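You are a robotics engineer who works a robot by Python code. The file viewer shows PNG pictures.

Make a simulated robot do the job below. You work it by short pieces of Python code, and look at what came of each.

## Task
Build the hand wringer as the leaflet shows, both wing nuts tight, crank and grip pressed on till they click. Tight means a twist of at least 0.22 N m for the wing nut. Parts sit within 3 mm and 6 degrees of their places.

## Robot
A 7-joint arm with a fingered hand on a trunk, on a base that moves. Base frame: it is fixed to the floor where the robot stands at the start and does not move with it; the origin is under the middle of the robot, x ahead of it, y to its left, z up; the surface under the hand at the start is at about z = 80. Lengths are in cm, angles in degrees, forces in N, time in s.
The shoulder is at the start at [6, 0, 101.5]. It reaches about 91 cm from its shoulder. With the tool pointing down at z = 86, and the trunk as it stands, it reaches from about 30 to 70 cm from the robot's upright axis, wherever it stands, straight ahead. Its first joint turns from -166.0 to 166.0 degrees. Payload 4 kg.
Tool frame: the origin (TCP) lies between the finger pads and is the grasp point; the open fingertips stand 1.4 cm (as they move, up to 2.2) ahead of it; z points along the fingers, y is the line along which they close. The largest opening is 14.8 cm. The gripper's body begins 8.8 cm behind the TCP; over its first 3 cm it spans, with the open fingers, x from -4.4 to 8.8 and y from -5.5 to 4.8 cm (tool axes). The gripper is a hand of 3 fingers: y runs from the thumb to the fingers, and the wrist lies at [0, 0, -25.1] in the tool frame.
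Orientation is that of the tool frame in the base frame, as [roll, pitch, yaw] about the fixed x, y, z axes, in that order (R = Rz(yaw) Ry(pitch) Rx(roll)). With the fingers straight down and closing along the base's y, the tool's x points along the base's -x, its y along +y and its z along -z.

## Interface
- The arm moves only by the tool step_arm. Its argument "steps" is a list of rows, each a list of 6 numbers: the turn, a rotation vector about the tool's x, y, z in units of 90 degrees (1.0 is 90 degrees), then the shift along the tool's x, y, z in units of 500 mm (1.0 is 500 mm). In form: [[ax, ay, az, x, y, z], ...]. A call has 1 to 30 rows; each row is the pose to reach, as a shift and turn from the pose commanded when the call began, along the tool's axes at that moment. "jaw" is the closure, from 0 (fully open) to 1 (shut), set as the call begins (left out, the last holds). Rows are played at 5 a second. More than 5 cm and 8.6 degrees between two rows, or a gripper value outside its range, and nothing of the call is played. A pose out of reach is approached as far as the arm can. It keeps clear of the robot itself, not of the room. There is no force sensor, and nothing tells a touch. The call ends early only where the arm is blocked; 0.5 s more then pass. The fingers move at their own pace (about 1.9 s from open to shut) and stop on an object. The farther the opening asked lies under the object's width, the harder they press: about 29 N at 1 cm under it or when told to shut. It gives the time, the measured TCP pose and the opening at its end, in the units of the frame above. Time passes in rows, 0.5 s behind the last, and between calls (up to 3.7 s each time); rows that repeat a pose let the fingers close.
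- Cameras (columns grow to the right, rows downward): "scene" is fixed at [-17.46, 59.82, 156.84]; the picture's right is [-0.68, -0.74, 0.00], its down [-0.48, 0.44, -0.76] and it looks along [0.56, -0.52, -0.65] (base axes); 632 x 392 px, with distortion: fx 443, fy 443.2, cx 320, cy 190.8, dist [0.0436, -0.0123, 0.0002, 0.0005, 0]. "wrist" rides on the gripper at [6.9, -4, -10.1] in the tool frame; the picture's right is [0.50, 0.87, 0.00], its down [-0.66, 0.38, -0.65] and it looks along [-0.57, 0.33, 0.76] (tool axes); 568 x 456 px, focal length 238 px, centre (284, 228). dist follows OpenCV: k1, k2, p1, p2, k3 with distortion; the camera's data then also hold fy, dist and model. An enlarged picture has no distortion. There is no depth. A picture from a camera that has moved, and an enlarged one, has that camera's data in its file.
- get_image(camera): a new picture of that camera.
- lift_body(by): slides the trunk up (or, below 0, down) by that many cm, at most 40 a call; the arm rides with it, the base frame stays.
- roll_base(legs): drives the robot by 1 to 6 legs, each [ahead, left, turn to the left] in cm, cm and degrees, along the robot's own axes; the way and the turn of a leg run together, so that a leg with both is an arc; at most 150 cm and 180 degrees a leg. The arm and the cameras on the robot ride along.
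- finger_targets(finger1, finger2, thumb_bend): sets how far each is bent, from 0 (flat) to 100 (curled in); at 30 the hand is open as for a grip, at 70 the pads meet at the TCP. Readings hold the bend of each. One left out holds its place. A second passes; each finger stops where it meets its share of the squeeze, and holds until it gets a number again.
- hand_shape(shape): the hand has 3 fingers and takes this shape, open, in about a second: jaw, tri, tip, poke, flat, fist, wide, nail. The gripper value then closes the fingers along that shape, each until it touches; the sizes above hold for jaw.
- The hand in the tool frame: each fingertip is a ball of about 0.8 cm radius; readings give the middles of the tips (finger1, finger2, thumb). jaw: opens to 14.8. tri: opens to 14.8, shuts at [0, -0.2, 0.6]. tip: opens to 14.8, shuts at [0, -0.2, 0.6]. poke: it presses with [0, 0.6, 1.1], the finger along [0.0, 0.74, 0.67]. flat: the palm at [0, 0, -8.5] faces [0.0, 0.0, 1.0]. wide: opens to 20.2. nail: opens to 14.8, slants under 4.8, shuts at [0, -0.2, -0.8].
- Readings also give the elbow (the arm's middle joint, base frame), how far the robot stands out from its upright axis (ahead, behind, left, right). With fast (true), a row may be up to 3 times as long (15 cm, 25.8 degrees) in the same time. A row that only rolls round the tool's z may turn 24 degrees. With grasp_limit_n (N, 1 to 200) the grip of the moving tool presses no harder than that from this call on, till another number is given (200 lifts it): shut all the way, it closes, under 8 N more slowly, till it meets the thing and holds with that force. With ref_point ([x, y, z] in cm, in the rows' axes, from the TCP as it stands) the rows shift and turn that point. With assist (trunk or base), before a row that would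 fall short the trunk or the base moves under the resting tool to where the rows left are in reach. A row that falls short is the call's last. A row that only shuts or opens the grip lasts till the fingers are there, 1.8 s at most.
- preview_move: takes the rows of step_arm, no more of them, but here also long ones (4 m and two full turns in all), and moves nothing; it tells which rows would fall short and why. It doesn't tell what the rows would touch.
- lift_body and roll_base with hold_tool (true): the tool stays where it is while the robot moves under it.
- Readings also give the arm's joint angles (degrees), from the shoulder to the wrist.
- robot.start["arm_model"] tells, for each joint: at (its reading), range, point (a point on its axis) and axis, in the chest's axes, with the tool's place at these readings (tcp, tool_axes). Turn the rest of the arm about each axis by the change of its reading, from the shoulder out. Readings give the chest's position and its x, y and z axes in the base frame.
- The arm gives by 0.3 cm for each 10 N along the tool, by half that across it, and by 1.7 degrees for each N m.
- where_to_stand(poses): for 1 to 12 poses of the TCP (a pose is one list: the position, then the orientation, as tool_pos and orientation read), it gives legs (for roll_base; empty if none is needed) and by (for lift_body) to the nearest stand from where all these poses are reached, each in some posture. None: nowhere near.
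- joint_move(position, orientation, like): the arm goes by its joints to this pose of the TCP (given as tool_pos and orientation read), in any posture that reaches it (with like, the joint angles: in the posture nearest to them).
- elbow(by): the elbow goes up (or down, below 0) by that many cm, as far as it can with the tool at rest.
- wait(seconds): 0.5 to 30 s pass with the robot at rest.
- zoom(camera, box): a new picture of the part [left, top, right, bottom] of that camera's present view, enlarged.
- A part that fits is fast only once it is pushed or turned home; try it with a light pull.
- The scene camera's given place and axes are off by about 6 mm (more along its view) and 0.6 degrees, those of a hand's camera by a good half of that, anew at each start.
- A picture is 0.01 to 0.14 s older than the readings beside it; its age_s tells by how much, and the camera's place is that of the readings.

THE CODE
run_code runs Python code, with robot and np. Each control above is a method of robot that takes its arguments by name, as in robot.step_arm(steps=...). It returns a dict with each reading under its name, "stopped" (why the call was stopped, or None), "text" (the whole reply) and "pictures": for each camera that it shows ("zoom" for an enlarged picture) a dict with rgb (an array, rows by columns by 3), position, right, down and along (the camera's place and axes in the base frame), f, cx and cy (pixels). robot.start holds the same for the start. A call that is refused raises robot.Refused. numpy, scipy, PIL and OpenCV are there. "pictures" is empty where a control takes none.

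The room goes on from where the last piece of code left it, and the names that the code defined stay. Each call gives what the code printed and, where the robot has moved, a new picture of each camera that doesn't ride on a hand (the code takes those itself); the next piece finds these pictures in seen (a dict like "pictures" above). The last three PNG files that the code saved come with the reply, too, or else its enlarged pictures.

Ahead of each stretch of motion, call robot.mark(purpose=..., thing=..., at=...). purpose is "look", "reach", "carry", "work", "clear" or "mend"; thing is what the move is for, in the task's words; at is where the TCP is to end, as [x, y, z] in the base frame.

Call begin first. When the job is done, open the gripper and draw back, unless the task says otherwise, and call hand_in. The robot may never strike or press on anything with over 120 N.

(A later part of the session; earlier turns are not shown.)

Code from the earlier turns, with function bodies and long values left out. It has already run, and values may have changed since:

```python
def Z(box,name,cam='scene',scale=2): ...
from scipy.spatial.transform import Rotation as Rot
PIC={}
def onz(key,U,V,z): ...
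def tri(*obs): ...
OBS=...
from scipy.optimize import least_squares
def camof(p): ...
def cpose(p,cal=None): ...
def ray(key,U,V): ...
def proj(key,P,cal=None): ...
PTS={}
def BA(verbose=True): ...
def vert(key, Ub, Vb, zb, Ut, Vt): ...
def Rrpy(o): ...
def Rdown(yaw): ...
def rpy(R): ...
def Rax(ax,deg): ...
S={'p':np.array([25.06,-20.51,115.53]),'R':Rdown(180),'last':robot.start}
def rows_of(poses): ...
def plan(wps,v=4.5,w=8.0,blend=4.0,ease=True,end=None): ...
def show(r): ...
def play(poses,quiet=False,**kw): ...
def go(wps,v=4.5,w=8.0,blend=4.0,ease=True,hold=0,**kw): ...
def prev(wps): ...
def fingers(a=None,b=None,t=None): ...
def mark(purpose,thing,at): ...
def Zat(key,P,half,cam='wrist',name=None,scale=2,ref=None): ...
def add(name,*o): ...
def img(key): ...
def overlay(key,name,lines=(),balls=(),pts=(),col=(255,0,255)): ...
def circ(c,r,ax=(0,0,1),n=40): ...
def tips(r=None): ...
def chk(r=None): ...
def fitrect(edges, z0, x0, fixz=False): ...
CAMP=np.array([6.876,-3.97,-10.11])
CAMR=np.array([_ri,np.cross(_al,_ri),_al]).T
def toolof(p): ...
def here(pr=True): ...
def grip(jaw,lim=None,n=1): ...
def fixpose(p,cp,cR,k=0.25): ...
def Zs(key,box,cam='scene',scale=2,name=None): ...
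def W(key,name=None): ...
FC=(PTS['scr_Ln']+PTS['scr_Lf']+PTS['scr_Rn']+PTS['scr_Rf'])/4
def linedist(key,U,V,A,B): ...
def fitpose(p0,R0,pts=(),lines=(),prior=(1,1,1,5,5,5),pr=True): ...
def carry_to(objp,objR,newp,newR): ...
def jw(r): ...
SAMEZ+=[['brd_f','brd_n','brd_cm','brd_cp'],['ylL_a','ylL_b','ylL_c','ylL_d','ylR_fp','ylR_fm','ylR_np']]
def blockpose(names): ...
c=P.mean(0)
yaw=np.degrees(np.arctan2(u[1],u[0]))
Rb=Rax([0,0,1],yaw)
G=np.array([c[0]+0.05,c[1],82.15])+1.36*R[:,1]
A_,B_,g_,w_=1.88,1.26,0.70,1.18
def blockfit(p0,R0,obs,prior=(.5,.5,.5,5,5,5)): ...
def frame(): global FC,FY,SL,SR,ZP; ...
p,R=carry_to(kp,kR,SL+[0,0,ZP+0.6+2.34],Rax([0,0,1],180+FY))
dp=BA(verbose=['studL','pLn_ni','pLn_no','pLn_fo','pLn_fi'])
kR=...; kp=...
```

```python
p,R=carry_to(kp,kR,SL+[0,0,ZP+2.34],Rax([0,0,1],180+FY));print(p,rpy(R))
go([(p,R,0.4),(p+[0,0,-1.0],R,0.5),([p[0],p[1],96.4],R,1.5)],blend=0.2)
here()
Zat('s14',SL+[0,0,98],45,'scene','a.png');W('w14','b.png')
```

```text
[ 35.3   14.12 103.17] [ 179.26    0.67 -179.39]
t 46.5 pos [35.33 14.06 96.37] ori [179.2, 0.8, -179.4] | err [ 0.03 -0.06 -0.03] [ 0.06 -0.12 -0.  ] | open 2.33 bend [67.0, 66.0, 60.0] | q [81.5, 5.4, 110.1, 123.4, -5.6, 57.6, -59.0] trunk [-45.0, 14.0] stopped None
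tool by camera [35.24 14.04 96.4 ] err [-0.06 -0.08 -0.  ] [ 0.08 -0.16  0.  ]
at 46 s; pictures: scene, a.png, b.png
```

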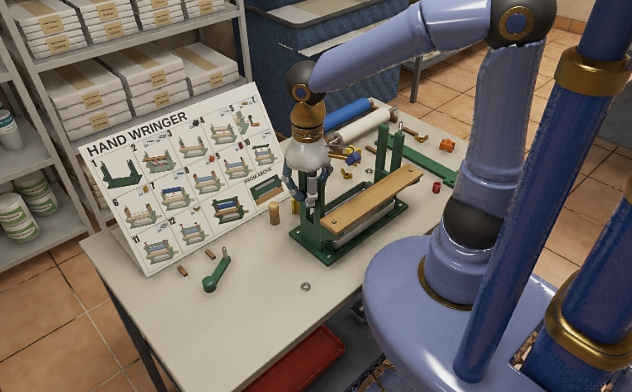

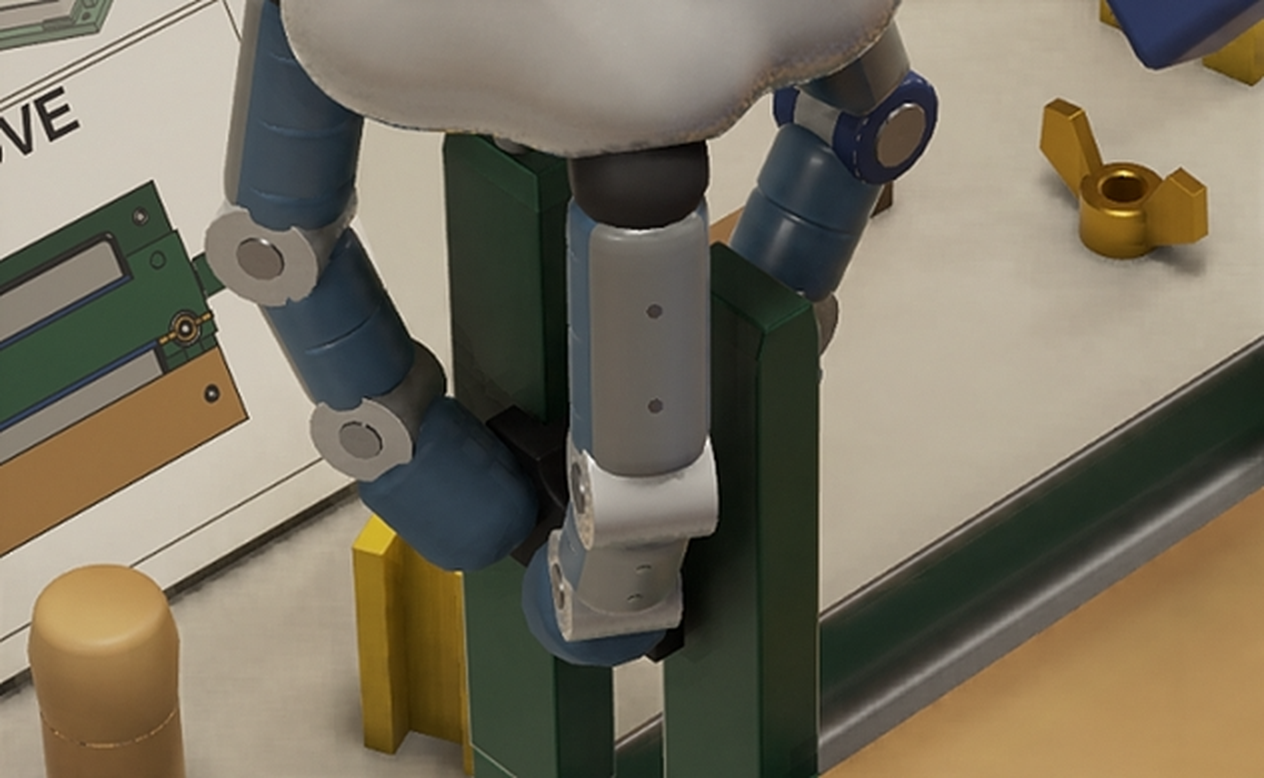

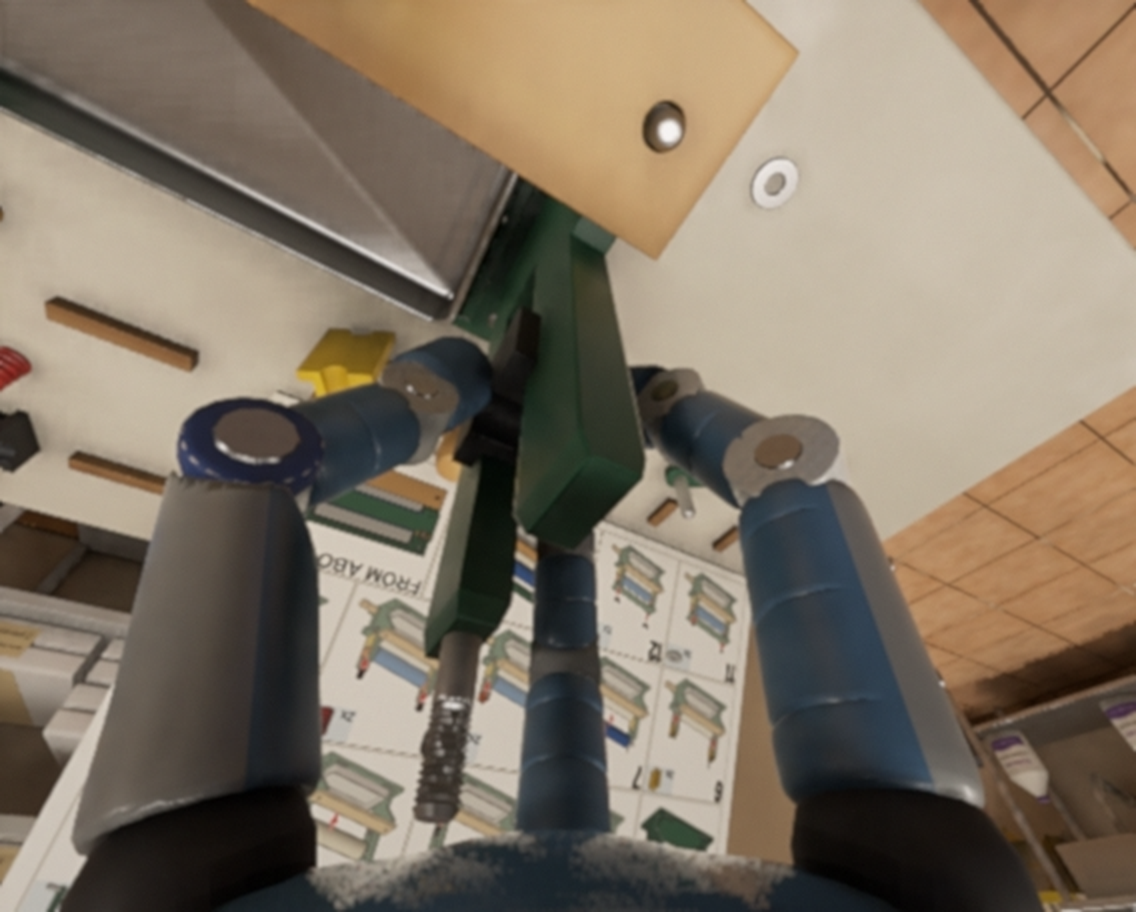

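```python
mark('clear','left black bearing block',[S['p'][0],S['p'][1],107])
fingers(64,64,52.5)
Zat('s15',SL+[0,0,92],45,'scene','a.png')
f1,f2=PTS['bkR_fm'],PTS['bkR_fp'];v=(f2-f1);v[2]=0;v/=np.linalg.norm(v);u=np.array([v[1],-v[0],0]);c=(f1+f2)/2-1.88*u;yaw=np.degrees(np.arctan2(u[1],u[0]))+180;print(c,yaw)
R=Rdown(yaw);G=np.array([c[0],c[1],82.15])+1.25*R[:,1]
mark('reach','right black bearing block',G)
go([([S['p'][0],S['p'][1],108.5],Rdown(180),3.5),([52,-4,105],Rdown(183)),(G+[0,0,6.5],R)],blend=2.5)
here()
W('w15','b.png');Zat('w15a',c+[0,1,0],65,name='c.png')
```

```text
t 47.5 pos [35.33 14.07 96.41] ori [179.2, 0.8, -179.4] | err [ 0.03 -0.05  0.01] [ 0.06 -0.12 -0.  ] | open 3.81 bend [64.0, 64.0, 52.0] | q [81.5, 5.5, 110.2, 123.3, -5.7, 57.6, -58.9] trunk [-45.0, 14.0] stopped None
tips [[1.56, 1.05, 0.58], [-1.64, 0.96, 0.6], [0.0, -4.06, 0.62]]
[ 64.32 -11.96  82.8 ] 185.3488169601541
t 50.9 pos [ 64.05 -10.72  88.53] ori [179.9, -0.5, -174.8] | err [-0.16 -0.01 -0.12] [ 0.05  0.51 -0.15] | open 3.83 bend [64.0, 64.0, 52.0] | q [34.6, 57.9, 52.7, 61.8, -43.3, 78.8, -84.1] trunk [-45.0, 14.0] stopped None
tool by camera [ 64.01 -10.68  88.49] err [-0.19  0.04 -0.16] [ 0.03  0.4  -0.21]
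at 51 s; pictures: scene, a.png, b.png, c.png
```

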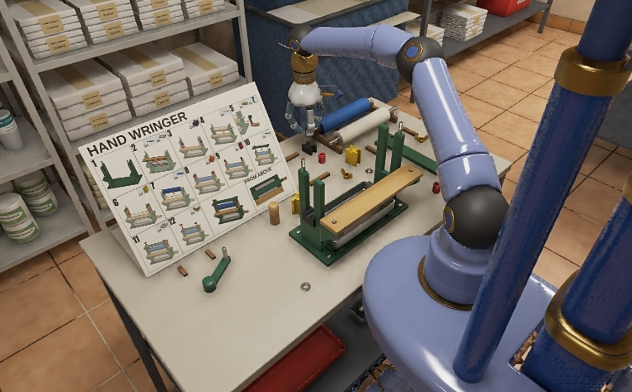

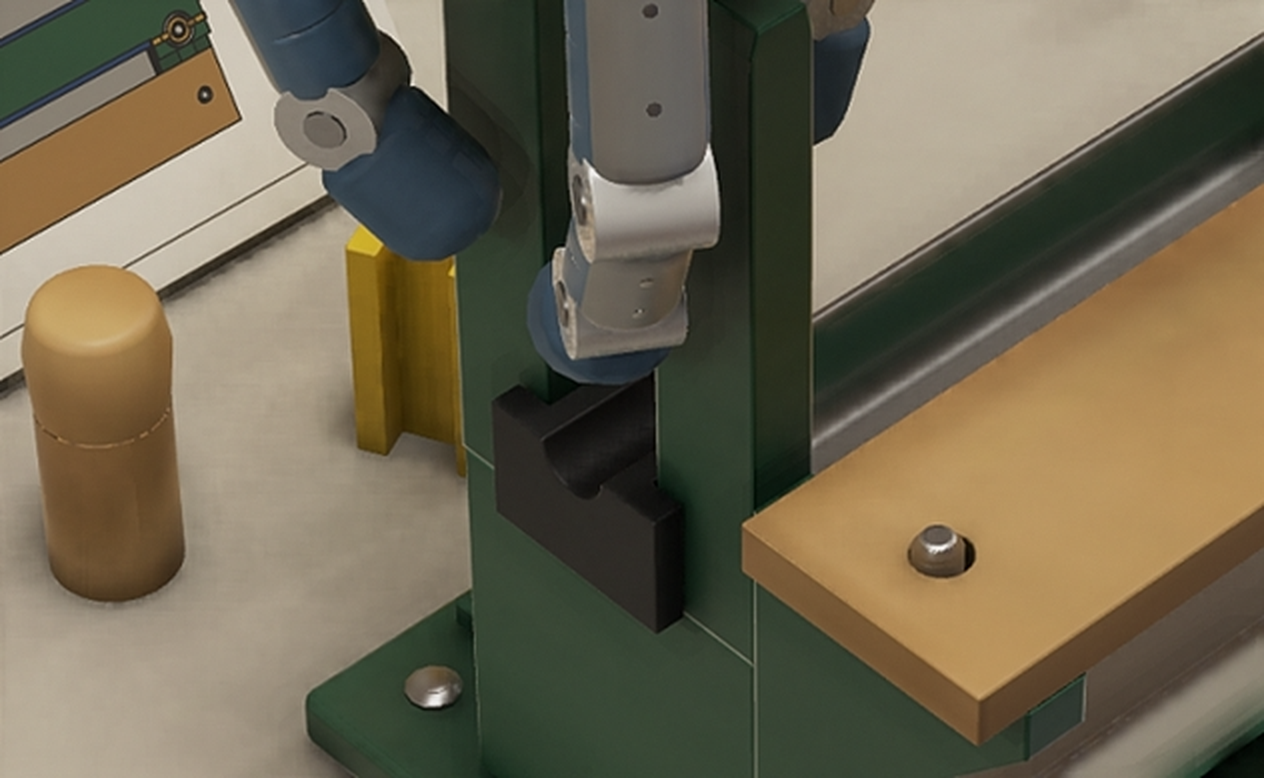

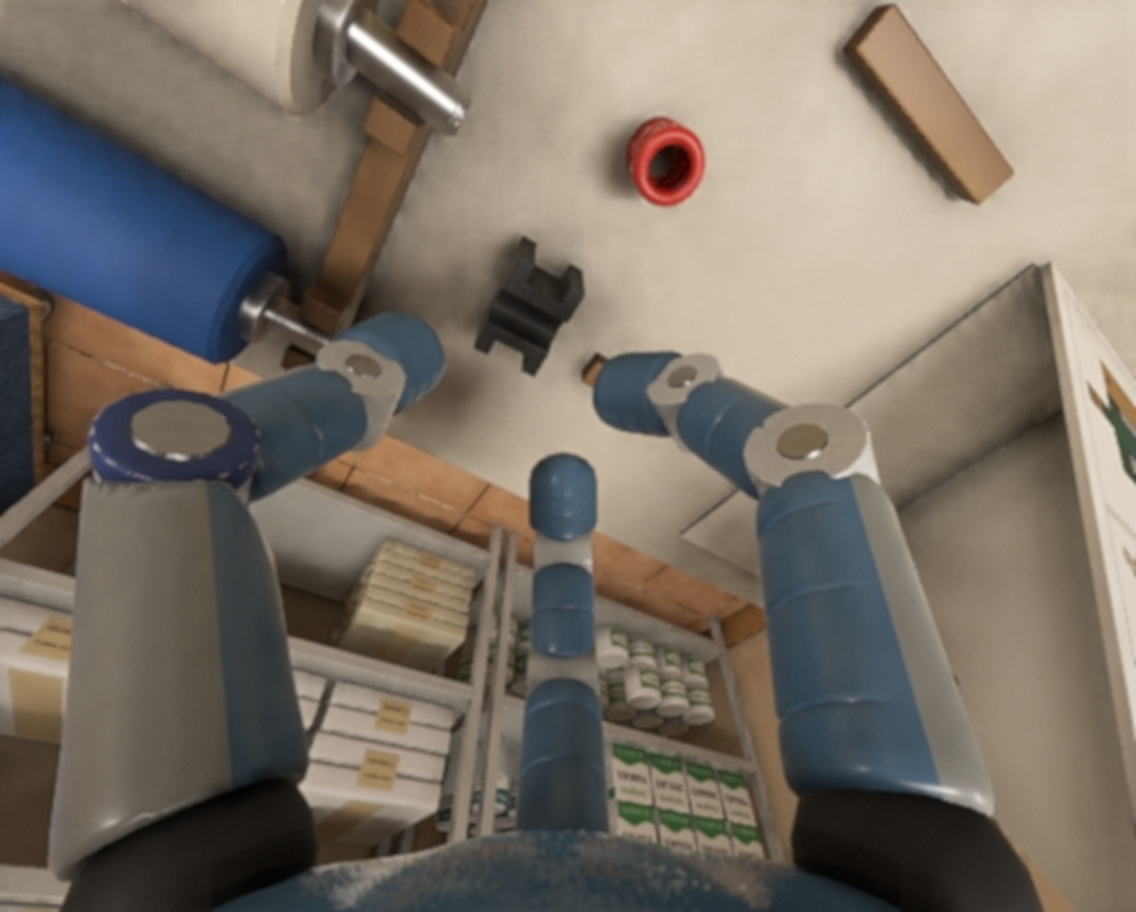

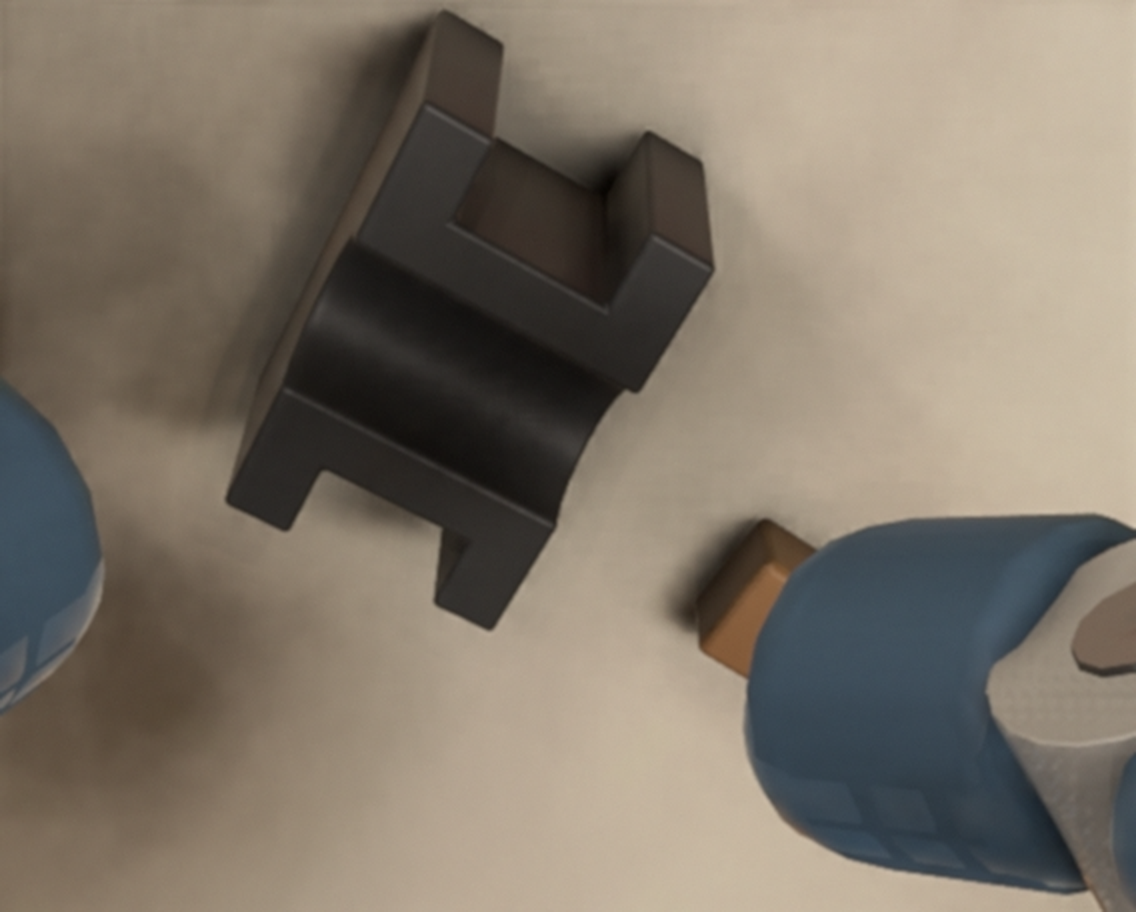

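```python
def fixpose(p,cp,cR,rd=None):
    if 'raw' not in p: p['raw']={n:np.array(p[n]) for n in ('position','right','down','along')}
    tp,tR=toolof(p['raw']);dpv=tp-cp;drv=Rot.from_matrix(tR@cR.T).as_rotvec()
    rd=rd or S['last']
    dpv=(dpv+np.array(rd['tool_pos'])-cp)/2;drv=(drv+Rot.from_matrix(Rrpy(rd['orientation'])@cR.T).as_rotvec())/2
    pp=cp+0.65*dpv;RR=Rot.from_rotvec(0.85*drv).as_matrix()@cR
    C=RR@CAMR;p['position']=pp+RR@CAMP;p['right'],p['down'],p['along']=C[:,0],C[:,1],C[:,2];p['tool']=(pp,RR);p['cmd']=(cp.copy(),cR.copy());p.pop('dp',None)
for k in ['w15','w15a']: fixpose(PIC[k],S['p'],S['R'])
add('bkR_fm',('w15a',225,500));add('bkR_fp',('w15a',492,632));add('spr1',('w15',666,168))
dp=BA(verbose=['bkR_fm','bkR_fp','spr1']);print(dp)
z=PTS['bkR_fm'][2]
P=np.array([onz('w15a',U,V,z) for U,V in [(427,103),(715,268),(492,632),(225,500)]]);c=P.mean(0);u=P[0]+P[1]-P[2]-P[3];yaw=np.degrees(np.arctan2(u[1],u[0]));print(P,c,yaw)
print('support',onz('w15a',762,566,81.5),onz('w15a',701,647,81.5))
R=Rdown(yaw);G=np.array([c[0]+0.08,c[1],82.25])+1.15*R[:,1];print(G)
go([(G+[0,0,3],R,2.5),(G,R,1.3)],blend=1)
W('w16','a.png')
fingers(67.3,67.3,63)
here()
Zat('w16a',c+[0,0,-0.5],75,name='b.png');Zat('s16',c,25,'scene','c.png')
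```

```text
cal {'scene': array([ 0.28, -0.06,  0.61,  0.12,  0.12,  0.39]), 'wrist': array([0.09, 0.07, 0.05, 0.06, 0.18, 0.38])} sd [0.14 0.22 0.21 0.06 0.07 0.06 0.06 0.18 0.21 0.07 0.08 0.08] rms 0.5621240140407691
  big studL w1L [0.66 2.49]
  big bkL_b s_gb [-3.4   0.39]
bkR_fm [ 66.36 -13.07  82.76] [0.08 0.06 0.27]
bkR_fp [ 66.15 -10.55  82.77] [0.07 0.06 0.27]
spr1 [ 57.98 -11.16  83.01] [0.07 0.06 0.27]
[[ 0.    0.   -0.01  0.02 -0.03 -0.01]
 [-0.04 -0.03  0.03 -0.06  0.03  0.05]
 [ 0.01  0.02  0.02  0.02 -0.04 -0.03]
 [ 0.06  0.01 -0.   -0.   -0.03  0.01]
 [ 0.01 -0.02 -0.01  0.   -0.   -0.02]
 [-0.04  0.02 -0.    0.02  0.03  0.01]
 [ 0.01  0.    0.01 -0.01 -0.02  0.01]
 [-0.   -0.   -0.03 -0.03  0.04 -0.04]]
[[ 62.61 -13.36  82.76]
 [ 62.39 -10.86  82.76]
 [ 66.16 -10.54  82.76]
 [ 66.36 -13.08  82.76]] [ 64.38 -11.96  82.76] -175.32877962478946
support [64.8  -8.48 81.5 ] [65.84 -8.43 81.5 ]
[ 64.37 -10.81  82.25]
t 52.4 pos [ 64.26 -10.88  82.3 ] ori [179.8, -0.4, -175.3] | err [-0.11 -0.07  0.05] [0.17 0.42 0.03] | open 3.83 bend [64.0, 64.0, 52.0] | q [34.8, 63.2, 51.4, 64.4, -47.1, 72.3, -81.7] trunk [-45.0, 14.0] stopped None
t 53.7 pos [ 64.26 -10.88  82.28] ori [179.9, -0.4, -175.3] | err [-0.11 -0.07  0.03] [0.07 0.41 0.03] | open 2.34 bend [66.0, 66.0, 61.0] | q [34.8, 63.2, 51.4, 64.4, -47.1, 72.3, -81.7] trunk [-45.0, 14.0] stopped None
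tips [[1.31, 0.91, 0.65], [-1.19, 0.88, 0.57], [0.01, -2.77, 0.79]]
tool by camera [ 64.39 -10.8   82.06] err [ 0.03  0.01 -0.19] [0.11 0.24 0.04]
at 54 s; pictures: scene, a.png, b.png, c.png
```

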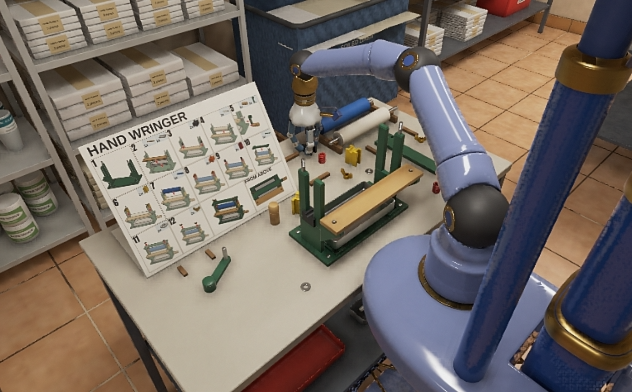

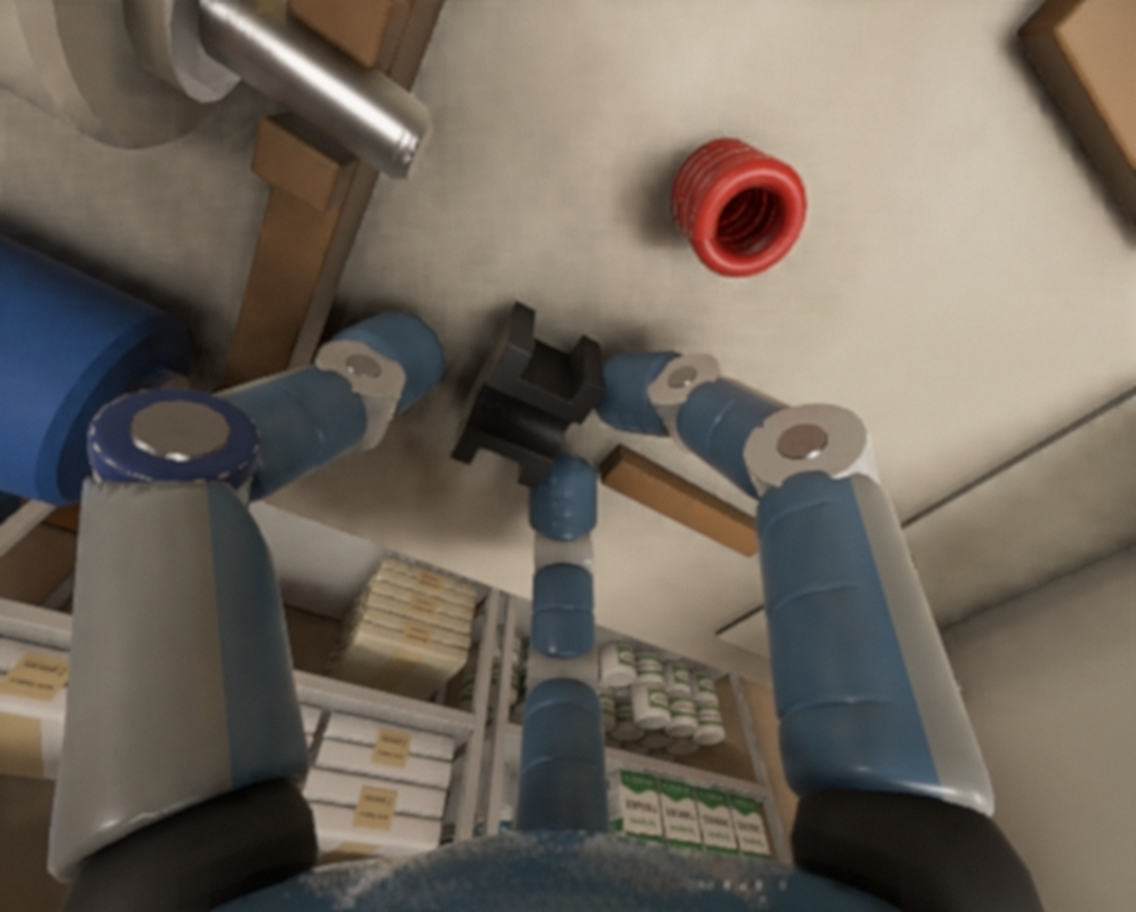

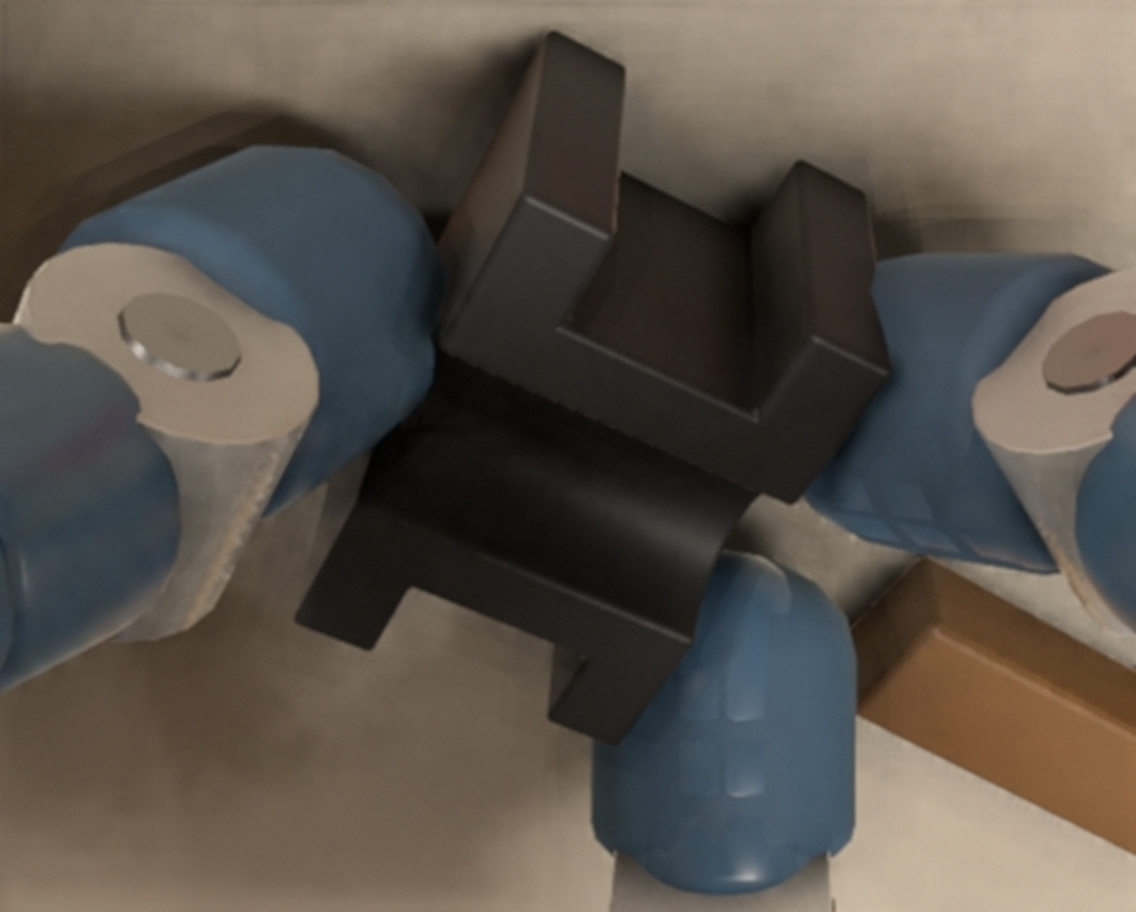

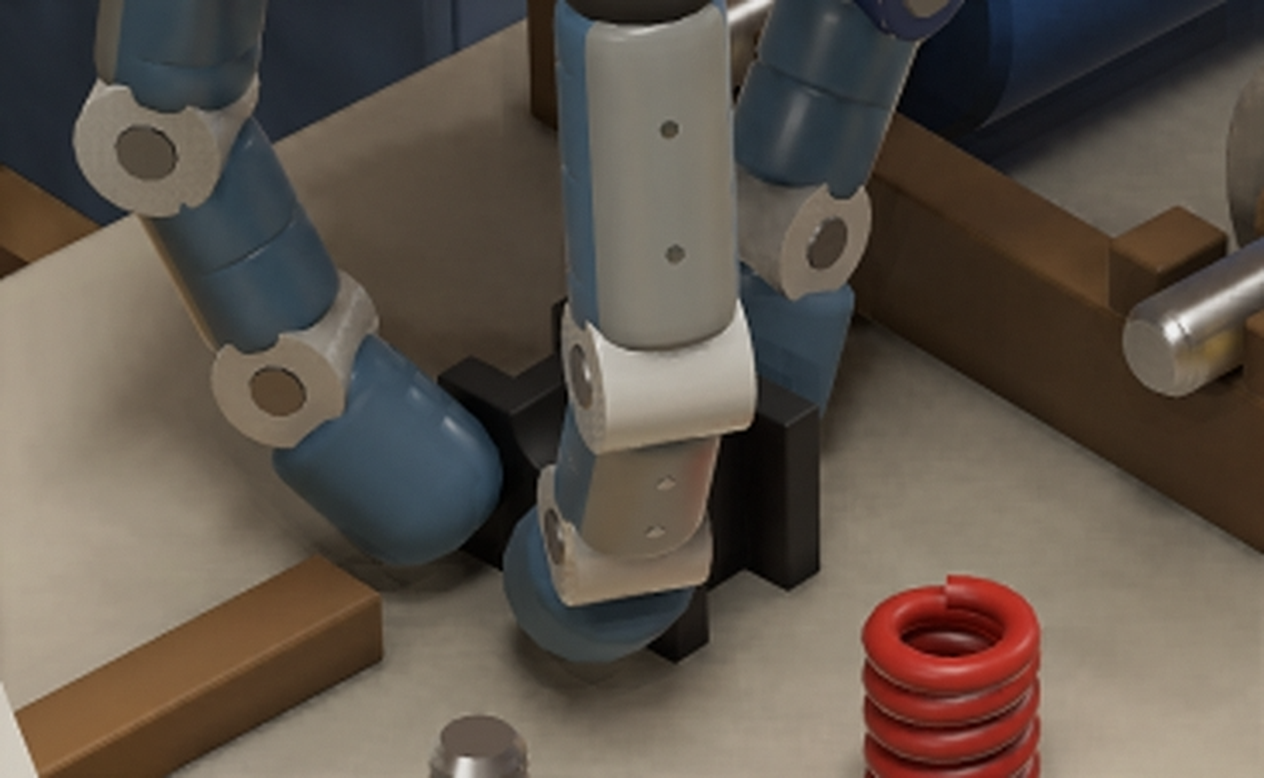

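```python
kp,kR=blockfit(c,Rax([0,0,1],yaw),[([A_,B_,0],'w16a',527,194),([A_,-B_,0],'w16a',891,371),([-A_,-B_,0],'w16a',617,745),([-A_,B_,0],'w16a',294,620),([A_,B_,-2.34],'w16a',552,29),([A_,-B_,-2.34],'w16a',865,192),
 ([A_,B_,0],'s16',819,408),([A_,g_,0],'s16',787,426),([A_,B_,-2.34],'s16',820,571),([A_,g_,-2.34],'s16',788,591),([A_,-B_,-2.34],'s16',677,664),([-A_,-B_,0],'s16',439,377)])
def inhand(key,p,R):
    tp,tR=PIC[key]['tool'];return tR.T@(p-tp),tR.T@R
def toolfor(h,p,R):
    tR=R@h[1].T;return np.array(p)-tR@h[0],tR
H=inhand('w16a',kp,kR);print(H[0],rpy(H[1]));frame()
p,R=toolfor(H,SR+[0,0,ZP+0.6+2.34],Rax([0,0,1],180+FY));print(p,rpy(R))
mark('carry','right black bearing block',[p[0],p[1],96.4])
go([(S['p']+[0,0,6],S['R'],2.5),([44,-11,108.5],R),(p+[0,0,4.7],R),(p,R,1.5)],blend=3)
here()
Zat('w17',SR+[0,0,ZP+1.3],90,name='a.png');Zat('s17',SR+[0,0,ZP+1.5],28,'scene','b.png')
```

```text
pos [ 64.36 -11.87  82.77] rpy [  -0.02    0.17 -174.92] delta [-0.02  0.09  0.01  0.04 -0.17  0.41] sd [0.02 0.01 0.02 0.52 0.43 0.39] 
 res [ 0.1 -0.5 -0.2 -0.5  0.1 -0.9  0.8 -0.5  0.1  0.1 -0.2  0.2 -0.  -0.7 -0.2  0.2  0.1 -0.3  0.1 -0.1 -0.7 -0.4 -0.5 -0.6]
[ 0.07 -1.04 -0.58] [-179.92   -0.44   -0.38]
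frame [35.33  0.57  0.  ] 0.09571116521614442 [35.3  13.07  0.  ] [ 35.35 -11.93   0.  ] 101.34856207820965
[ 35.42 -10.89 103.71] [179.93  -0.44 179.72]
t 57.3 pos [ 35.5  -10.74 103.67] ori [179.9, -0.5, 179.5] | err [ 0.08  0.15 -0.04] [ 0.03  0.06 -0.22] | open 2.34 bend [67.0, 67.0, 61.0] | q [91.6, -16.0, 60.0, 114.8, 14.3, 74.2, -126.2] trunk [-45.0, 14.0] stopped None
tool by camera [ 35.44 -11.   103.58] err [ 0.02 -0.11 -0.14] [ 0.03 -0.1  -0.22]
at 57 s; pictures: scene, a.png, b.png
```

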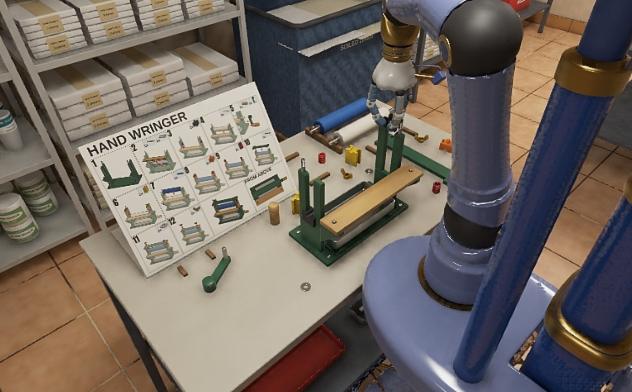

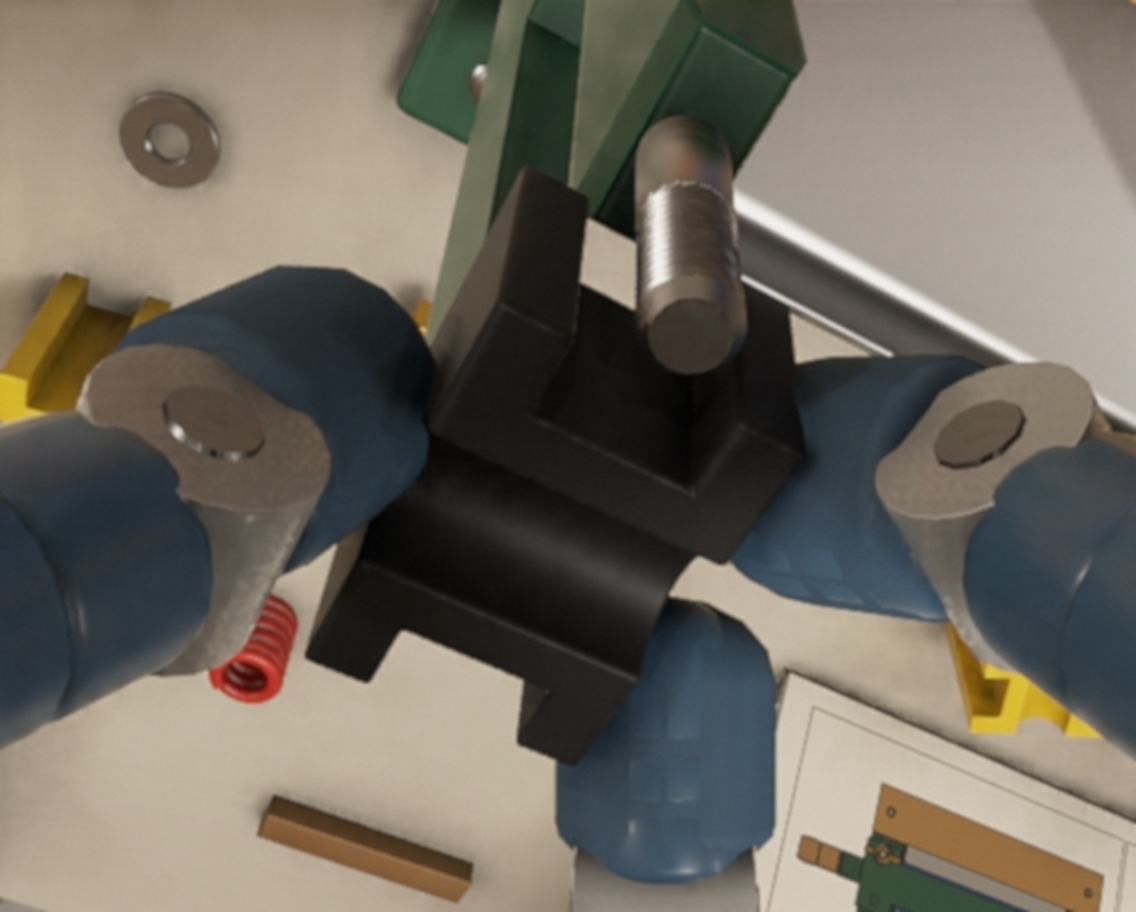

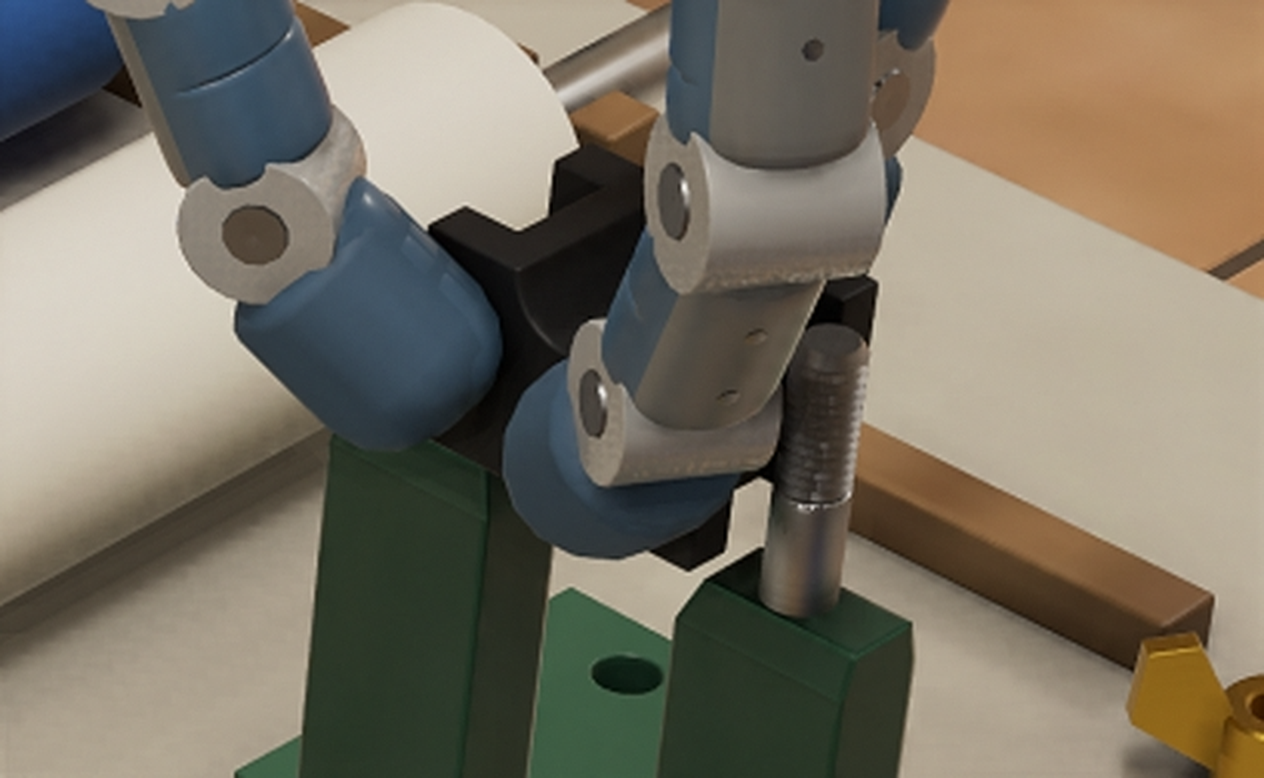

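```python
add('studR',('w17',691,336),('s17',833,343));add('washR',('w17',169,141));add('spr1',('w17',246,677))
add('pRn_no',('w17',702,25),('s17',911,622));add('pRn_ni',('w17',790,73),('s17',853,657));add('pRn_fo',('w17',597,217),('s17',765,547))
SAMEZ[8]+=['pRn_no','pRn_ni','pRn_fo'] if 'pLn_ni' in SAMEZ[8] else []
dp=BA(verbose=['studR','pRn_no','pRn_ni','pRn_fo']);print(PIC['w17']['dp']);frame()
kp,kR=blockfit(SR+[0,0,ZP+2.94],Rax([0,0,1],180),[([A_,B_,0],'w17',501,303),([A_,-B_,0],'w17',806,458),([-A_,-B_,0],'w17',574,765),([-A_,B_,0],'w17',305,657),([A_,B_,-2.34],'w17',526,166),([A_,g_,-2.34],'w17',587,196),
 ([A_,B_,0],'s17',878,279),([A_,-B_,-2.34],'s17',689,571),([-A_,-B_,0],'s17',428,229),([-A_,-g_,0],'s17',466,206),([-A_,B_,0],'s17',589,143)])
print('bottom centre - slot',kp+kR@[0,0,-2.34]-SR)
```

```text
cal {'scene': array([ 0.28, -0.08,  0.62,  0.11,  0.12,  0.4 ]), 'wrist': array([0.09, 0.06, 0.05, 0.04, 0.18, 0.39])} sd [0.14 0.22 0.21 0.06 0.07 0.06 0.06 0.18 0.21 0.07 0.07 0.08] rms 0.5607617523453202
  big studL w1L [0.65 2.43]
  big bkL_b s_gb [-3.42  0.41]
studR [ 33.04 -11.94 104.38] [0.06 0.06 0.26]
pRn_no [ 31.98 -12.38 101.38] [0.06 0.06 0.27]
pRn_ni [ 31.97 -11.54 101.36] [0.06 0.06 0.27]
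pRn_fo [ 33.84 -12.36 101.38] [0.06 0.06 0.27]
[ 0.01 -0.   -0.01  0.01 -0.03  0.01]
frame [35.32  0.57  0.  ] 0.08510758564047194 [35.31 13.07  0.  ] [ 35.34 -11.93   0.  ] 101.36649580454461
pos [ 35.37 -11.97 104.37] rpy [ -0.64  -0.63 179.5 ] delta [ 0.03 -0.04  0.06  0.64  0.63 -0.5 ] sd [0.01 0.01 0.02 0.6  0.39 0.37] 
 res [-0.2  0.3 -0.1 -0.2 -0.2  0.1 -0.   0.4  0.1 -0.1  0.1  0.7  0.2  0.4  0.6  0.1 -0.1 -0.5 -0.5  0.8  0.7  0. ]
bottom centre - slot [  0.    -0.01 102.03]
at 57 s; pictures: none, as the robot has not moved
```

```python
p,R=carry_to(kp,kR,SR+[0,0,ZP+2.34],Rax([0,0,1],180+FY));print(p,rpy(R))
go([(p,R,0.4),(p+[0,0,-1.0],R,0.5),([p[0],p[1],96.4],R,1.5)],blend=0.2)
tp,_=here()
assert abs(tp[2]-96.4)<0.35
mark('clear','right black bearing block',[S['p'][0],S['p'][1],107])
fingers(64,64,52.5)
Zat('s18',SR+[0,0,92],45,'scene','a.png')
mark('reach','white roller',[61.1,-30.6,83.3])
go([([S['p'][0],S['p'][1],108.5],Rdown(180),3.5),([46,-20,107],Rdown(150))],blend=2.5,ease=True) if False else None
ps=plan([([S['p'][0],S['p'][1],108.5],Rdown(180),3.5),([50,-22,104],Rdown(130)),([61.1,-30.6,93],Rdown(90))],blend=2.5)
play(ps,jaw=jw(5.3))
here()
W('w18','b.png');Zat('w18a',[62,-43,83],70,name='c.png')
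```

```text
[ 35.39 -10.86 103.04] [-179.43    0.19 -179.7 ]
t 59.6 pos [ 35.5  -10.85  96.47] ori [-179.5, 0.3, 180.0] | err [0.11 0.01 0.07] [ 0.07 -0.11 -0.3 ] | open 2.34 bend [67.0, 67.0, 61.0] | q [95.1, -11.1, 68.8, 124.9, 11.7, 59.0, -122.7] trunk [-45.0, 14.0] stopped None
tool by camera [ 35.42 -10.91  96.41] err [ 0.03 -0.05  0.01] [ 0.04 -0.19 -0.34]
t 60.6 pos [ 35.5  -10.85  96.49] ori [-179.4, 0.3, -179.9] | err [0.11 0.01 0.09] [-0.03 -0.11 -0.2 ] | open 3.88 bend [64.0, 64.0, 52.0] | q [95.0, -11.2, 68.7, 124.9, 11.8, 59.1, -122.7] trunk [-45.0, 14.0] stopped None
tips [[1.59, 1.01, 0.62], [-1.53, 1.05, 0.62], [0.04, -4.21, 0.61]]
t 64.9 pos [ 61.19 -30.53  92.96] ori [180.0, 0.2, 90.0] | err [ 0.09  0.07 -0.04] [-0.2  0.   0. ] | open 8.99 bend [46.0, 46.0, 46.0] | q [39.4, 61.2, 36.9, 34.9, -31.9, 89.5, -19.2] trunk [-45.0, 14.0] stopped None
tool by camera [ 61.25 -30.53  92.95] err [ 0.15  0.07 -0.05] [-0.37  0.06 -0.12]
at 65 s; pictures: scene, a.png, b.png, c.png
```

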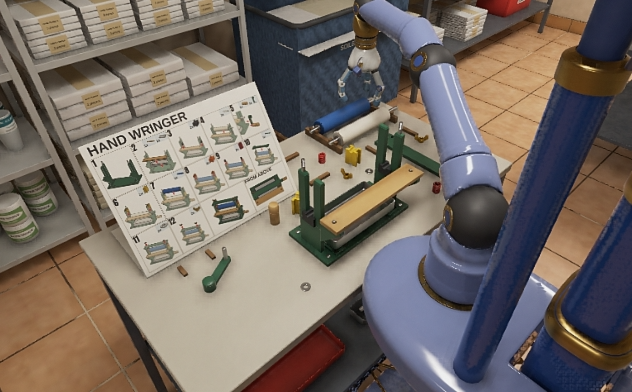

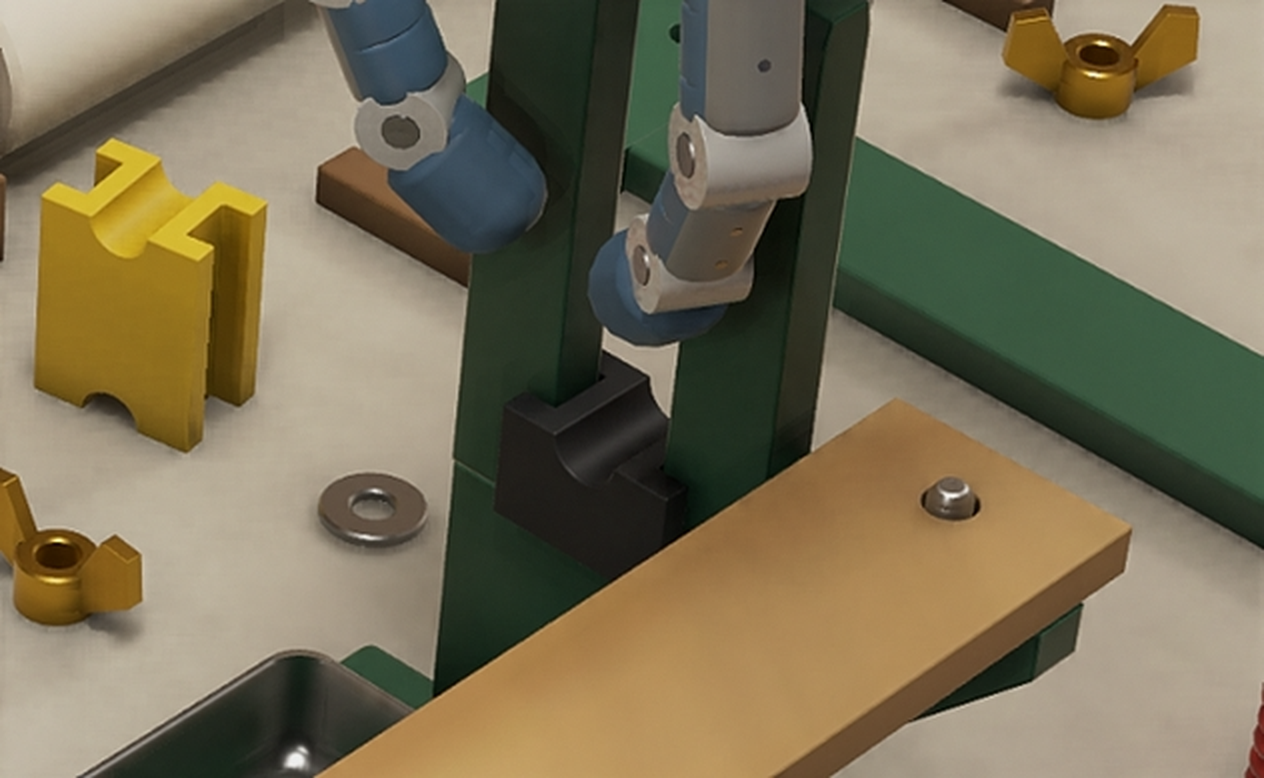

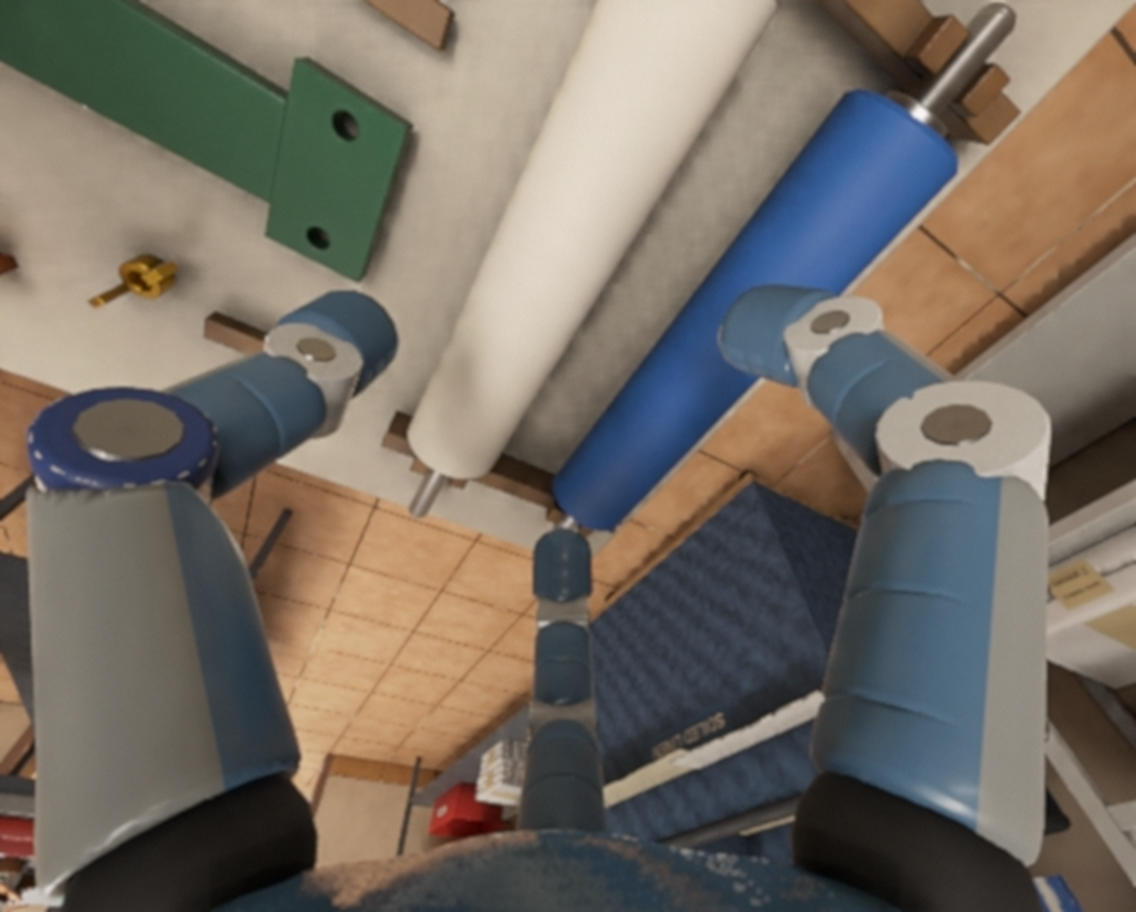

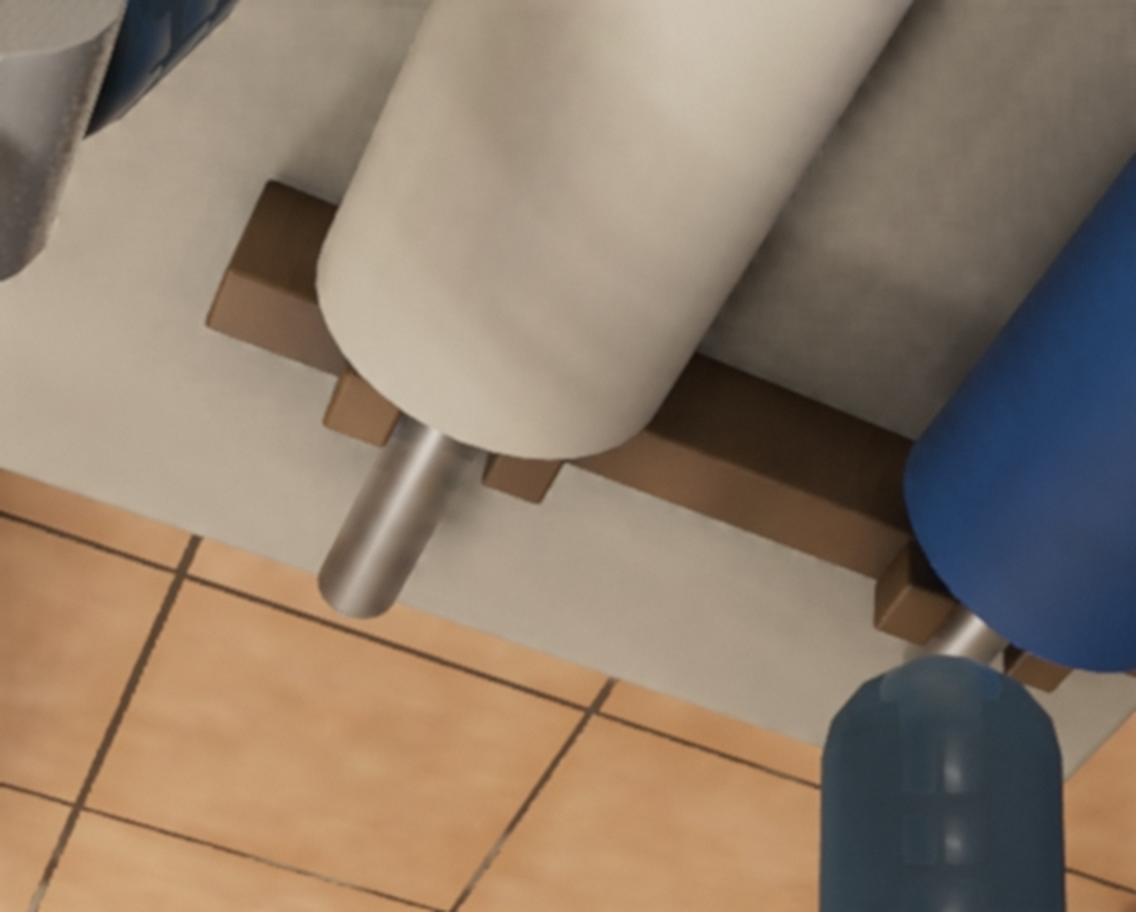

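```python
Zat('w18b',[69.2,-18,83],60,name='c.png')
add('bar_fm',('w18',318,237));add('bar_fp',('w18',345,125),('w0b',354,322));add('nut2',('w18',138,279),('s_fr',948,277))
dp=BA(verbose=['bar_fm','bar_fp','nut2','wsh_L']);print(PIC['w18']['dp'])
def fitcyl(A,B,r,edges,fix=None):
    # axis through (x0,A_y,z0),(x1,B_y,z1); edges: key,U,V
    def res(x):
        a=np.array([x[0],A[1],x[1]]);b=np.array([x[2],B[1],x[3]])
        out=[(abs(linedist(k,U,V,a,b))-x[4])/0.03 for k,U,V in edges]
        return out+[(x[0]-A[0])/0.3,(x[1]-A[2])/0.3,(x[2]-B[0])/0.5,(x[3]-B[2])/0.5,(x[4]-r)/(fix or 1)]
    s=least_squares(res,[A[0],A[2],B[0],B[2],r]);print(s.x,np.round(res(s.x),1));x=s.x
    return np.array([x[0],A[1],x[1]]),np.array([x[2],B[1],x[3]]),x[4]
WL=PTS['wsh_L']
wa,wb,wr=fitcyl(WL,WL+[0,-30.8,0],2.3,[('w18',597,0),('w18',470,300),('w18',776,5),('w18a',431,0),('w18a',330,225),('w18a',912,0),('w18a',690,365),('s_ro2',110,553),('s_ro2',650,268),('s_ro2',230,705),('s_ro2',720,428),('w6',10,26),('w6',20,190)])
e=(wb-wa)/np.linalg.norm(wb-wa)
def rolllines(a,e,items): return [circ(a+e*s,r,e) for s,r in items]
items=[(0,0.42),(0.2,0.58),(3.0,0.58),(3.0,1.15),(3.55,1.15),(3.55,2.1),(3.75,wr),(24.5,wr),(30.6,0.58)]
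overlay('w6c','a.png',lines=rolllines(wa,e,items));overlay('w18a','b.png',lines=rolllines(wa,e,items))
```

```text
cal {'scene': array([ 0.17, -0.07,  0.67,  0.11,  0.16,  0.43]), 'wrist': array([0.12, 0.05, 0.09, 0.04, 0.17, 0.44])} sd [0.13 0.22 0.2  0.06 0.06 0.06 0.05 0.17 0.2  0.07 0.07 0.07] rms 0.5568989203795938
  big bkL_b s_gb [-3.49  0.4 ]
bar_fm [ 51.42 -34.26  81.6 ] [0.07 0.06 0.27]
wsh_L [ 60.24 -16.48  83.18] [0.1  0.09 0.31]
bar_fp [ 51.47 -29.68  81.72] [0.08 0.06 0.3 ]
nut2 [ 44.78 -39.99  81.76] [0.08 0.09 0.29]
[ 0.02 -0.   -0.   -0.   -0.02  0.01]
[60.17 83.19 60.26 83.19  2.39] [ 1.5 -4.3 -3.6  1.8  2.6 -0.5  1.6 -3.2 -2.7  1.8 -1.6 -1.6  8.1 -0.2  0.   0.   0.   0.1]
at 65 s; pictures: c.png, a.png, b.png
```

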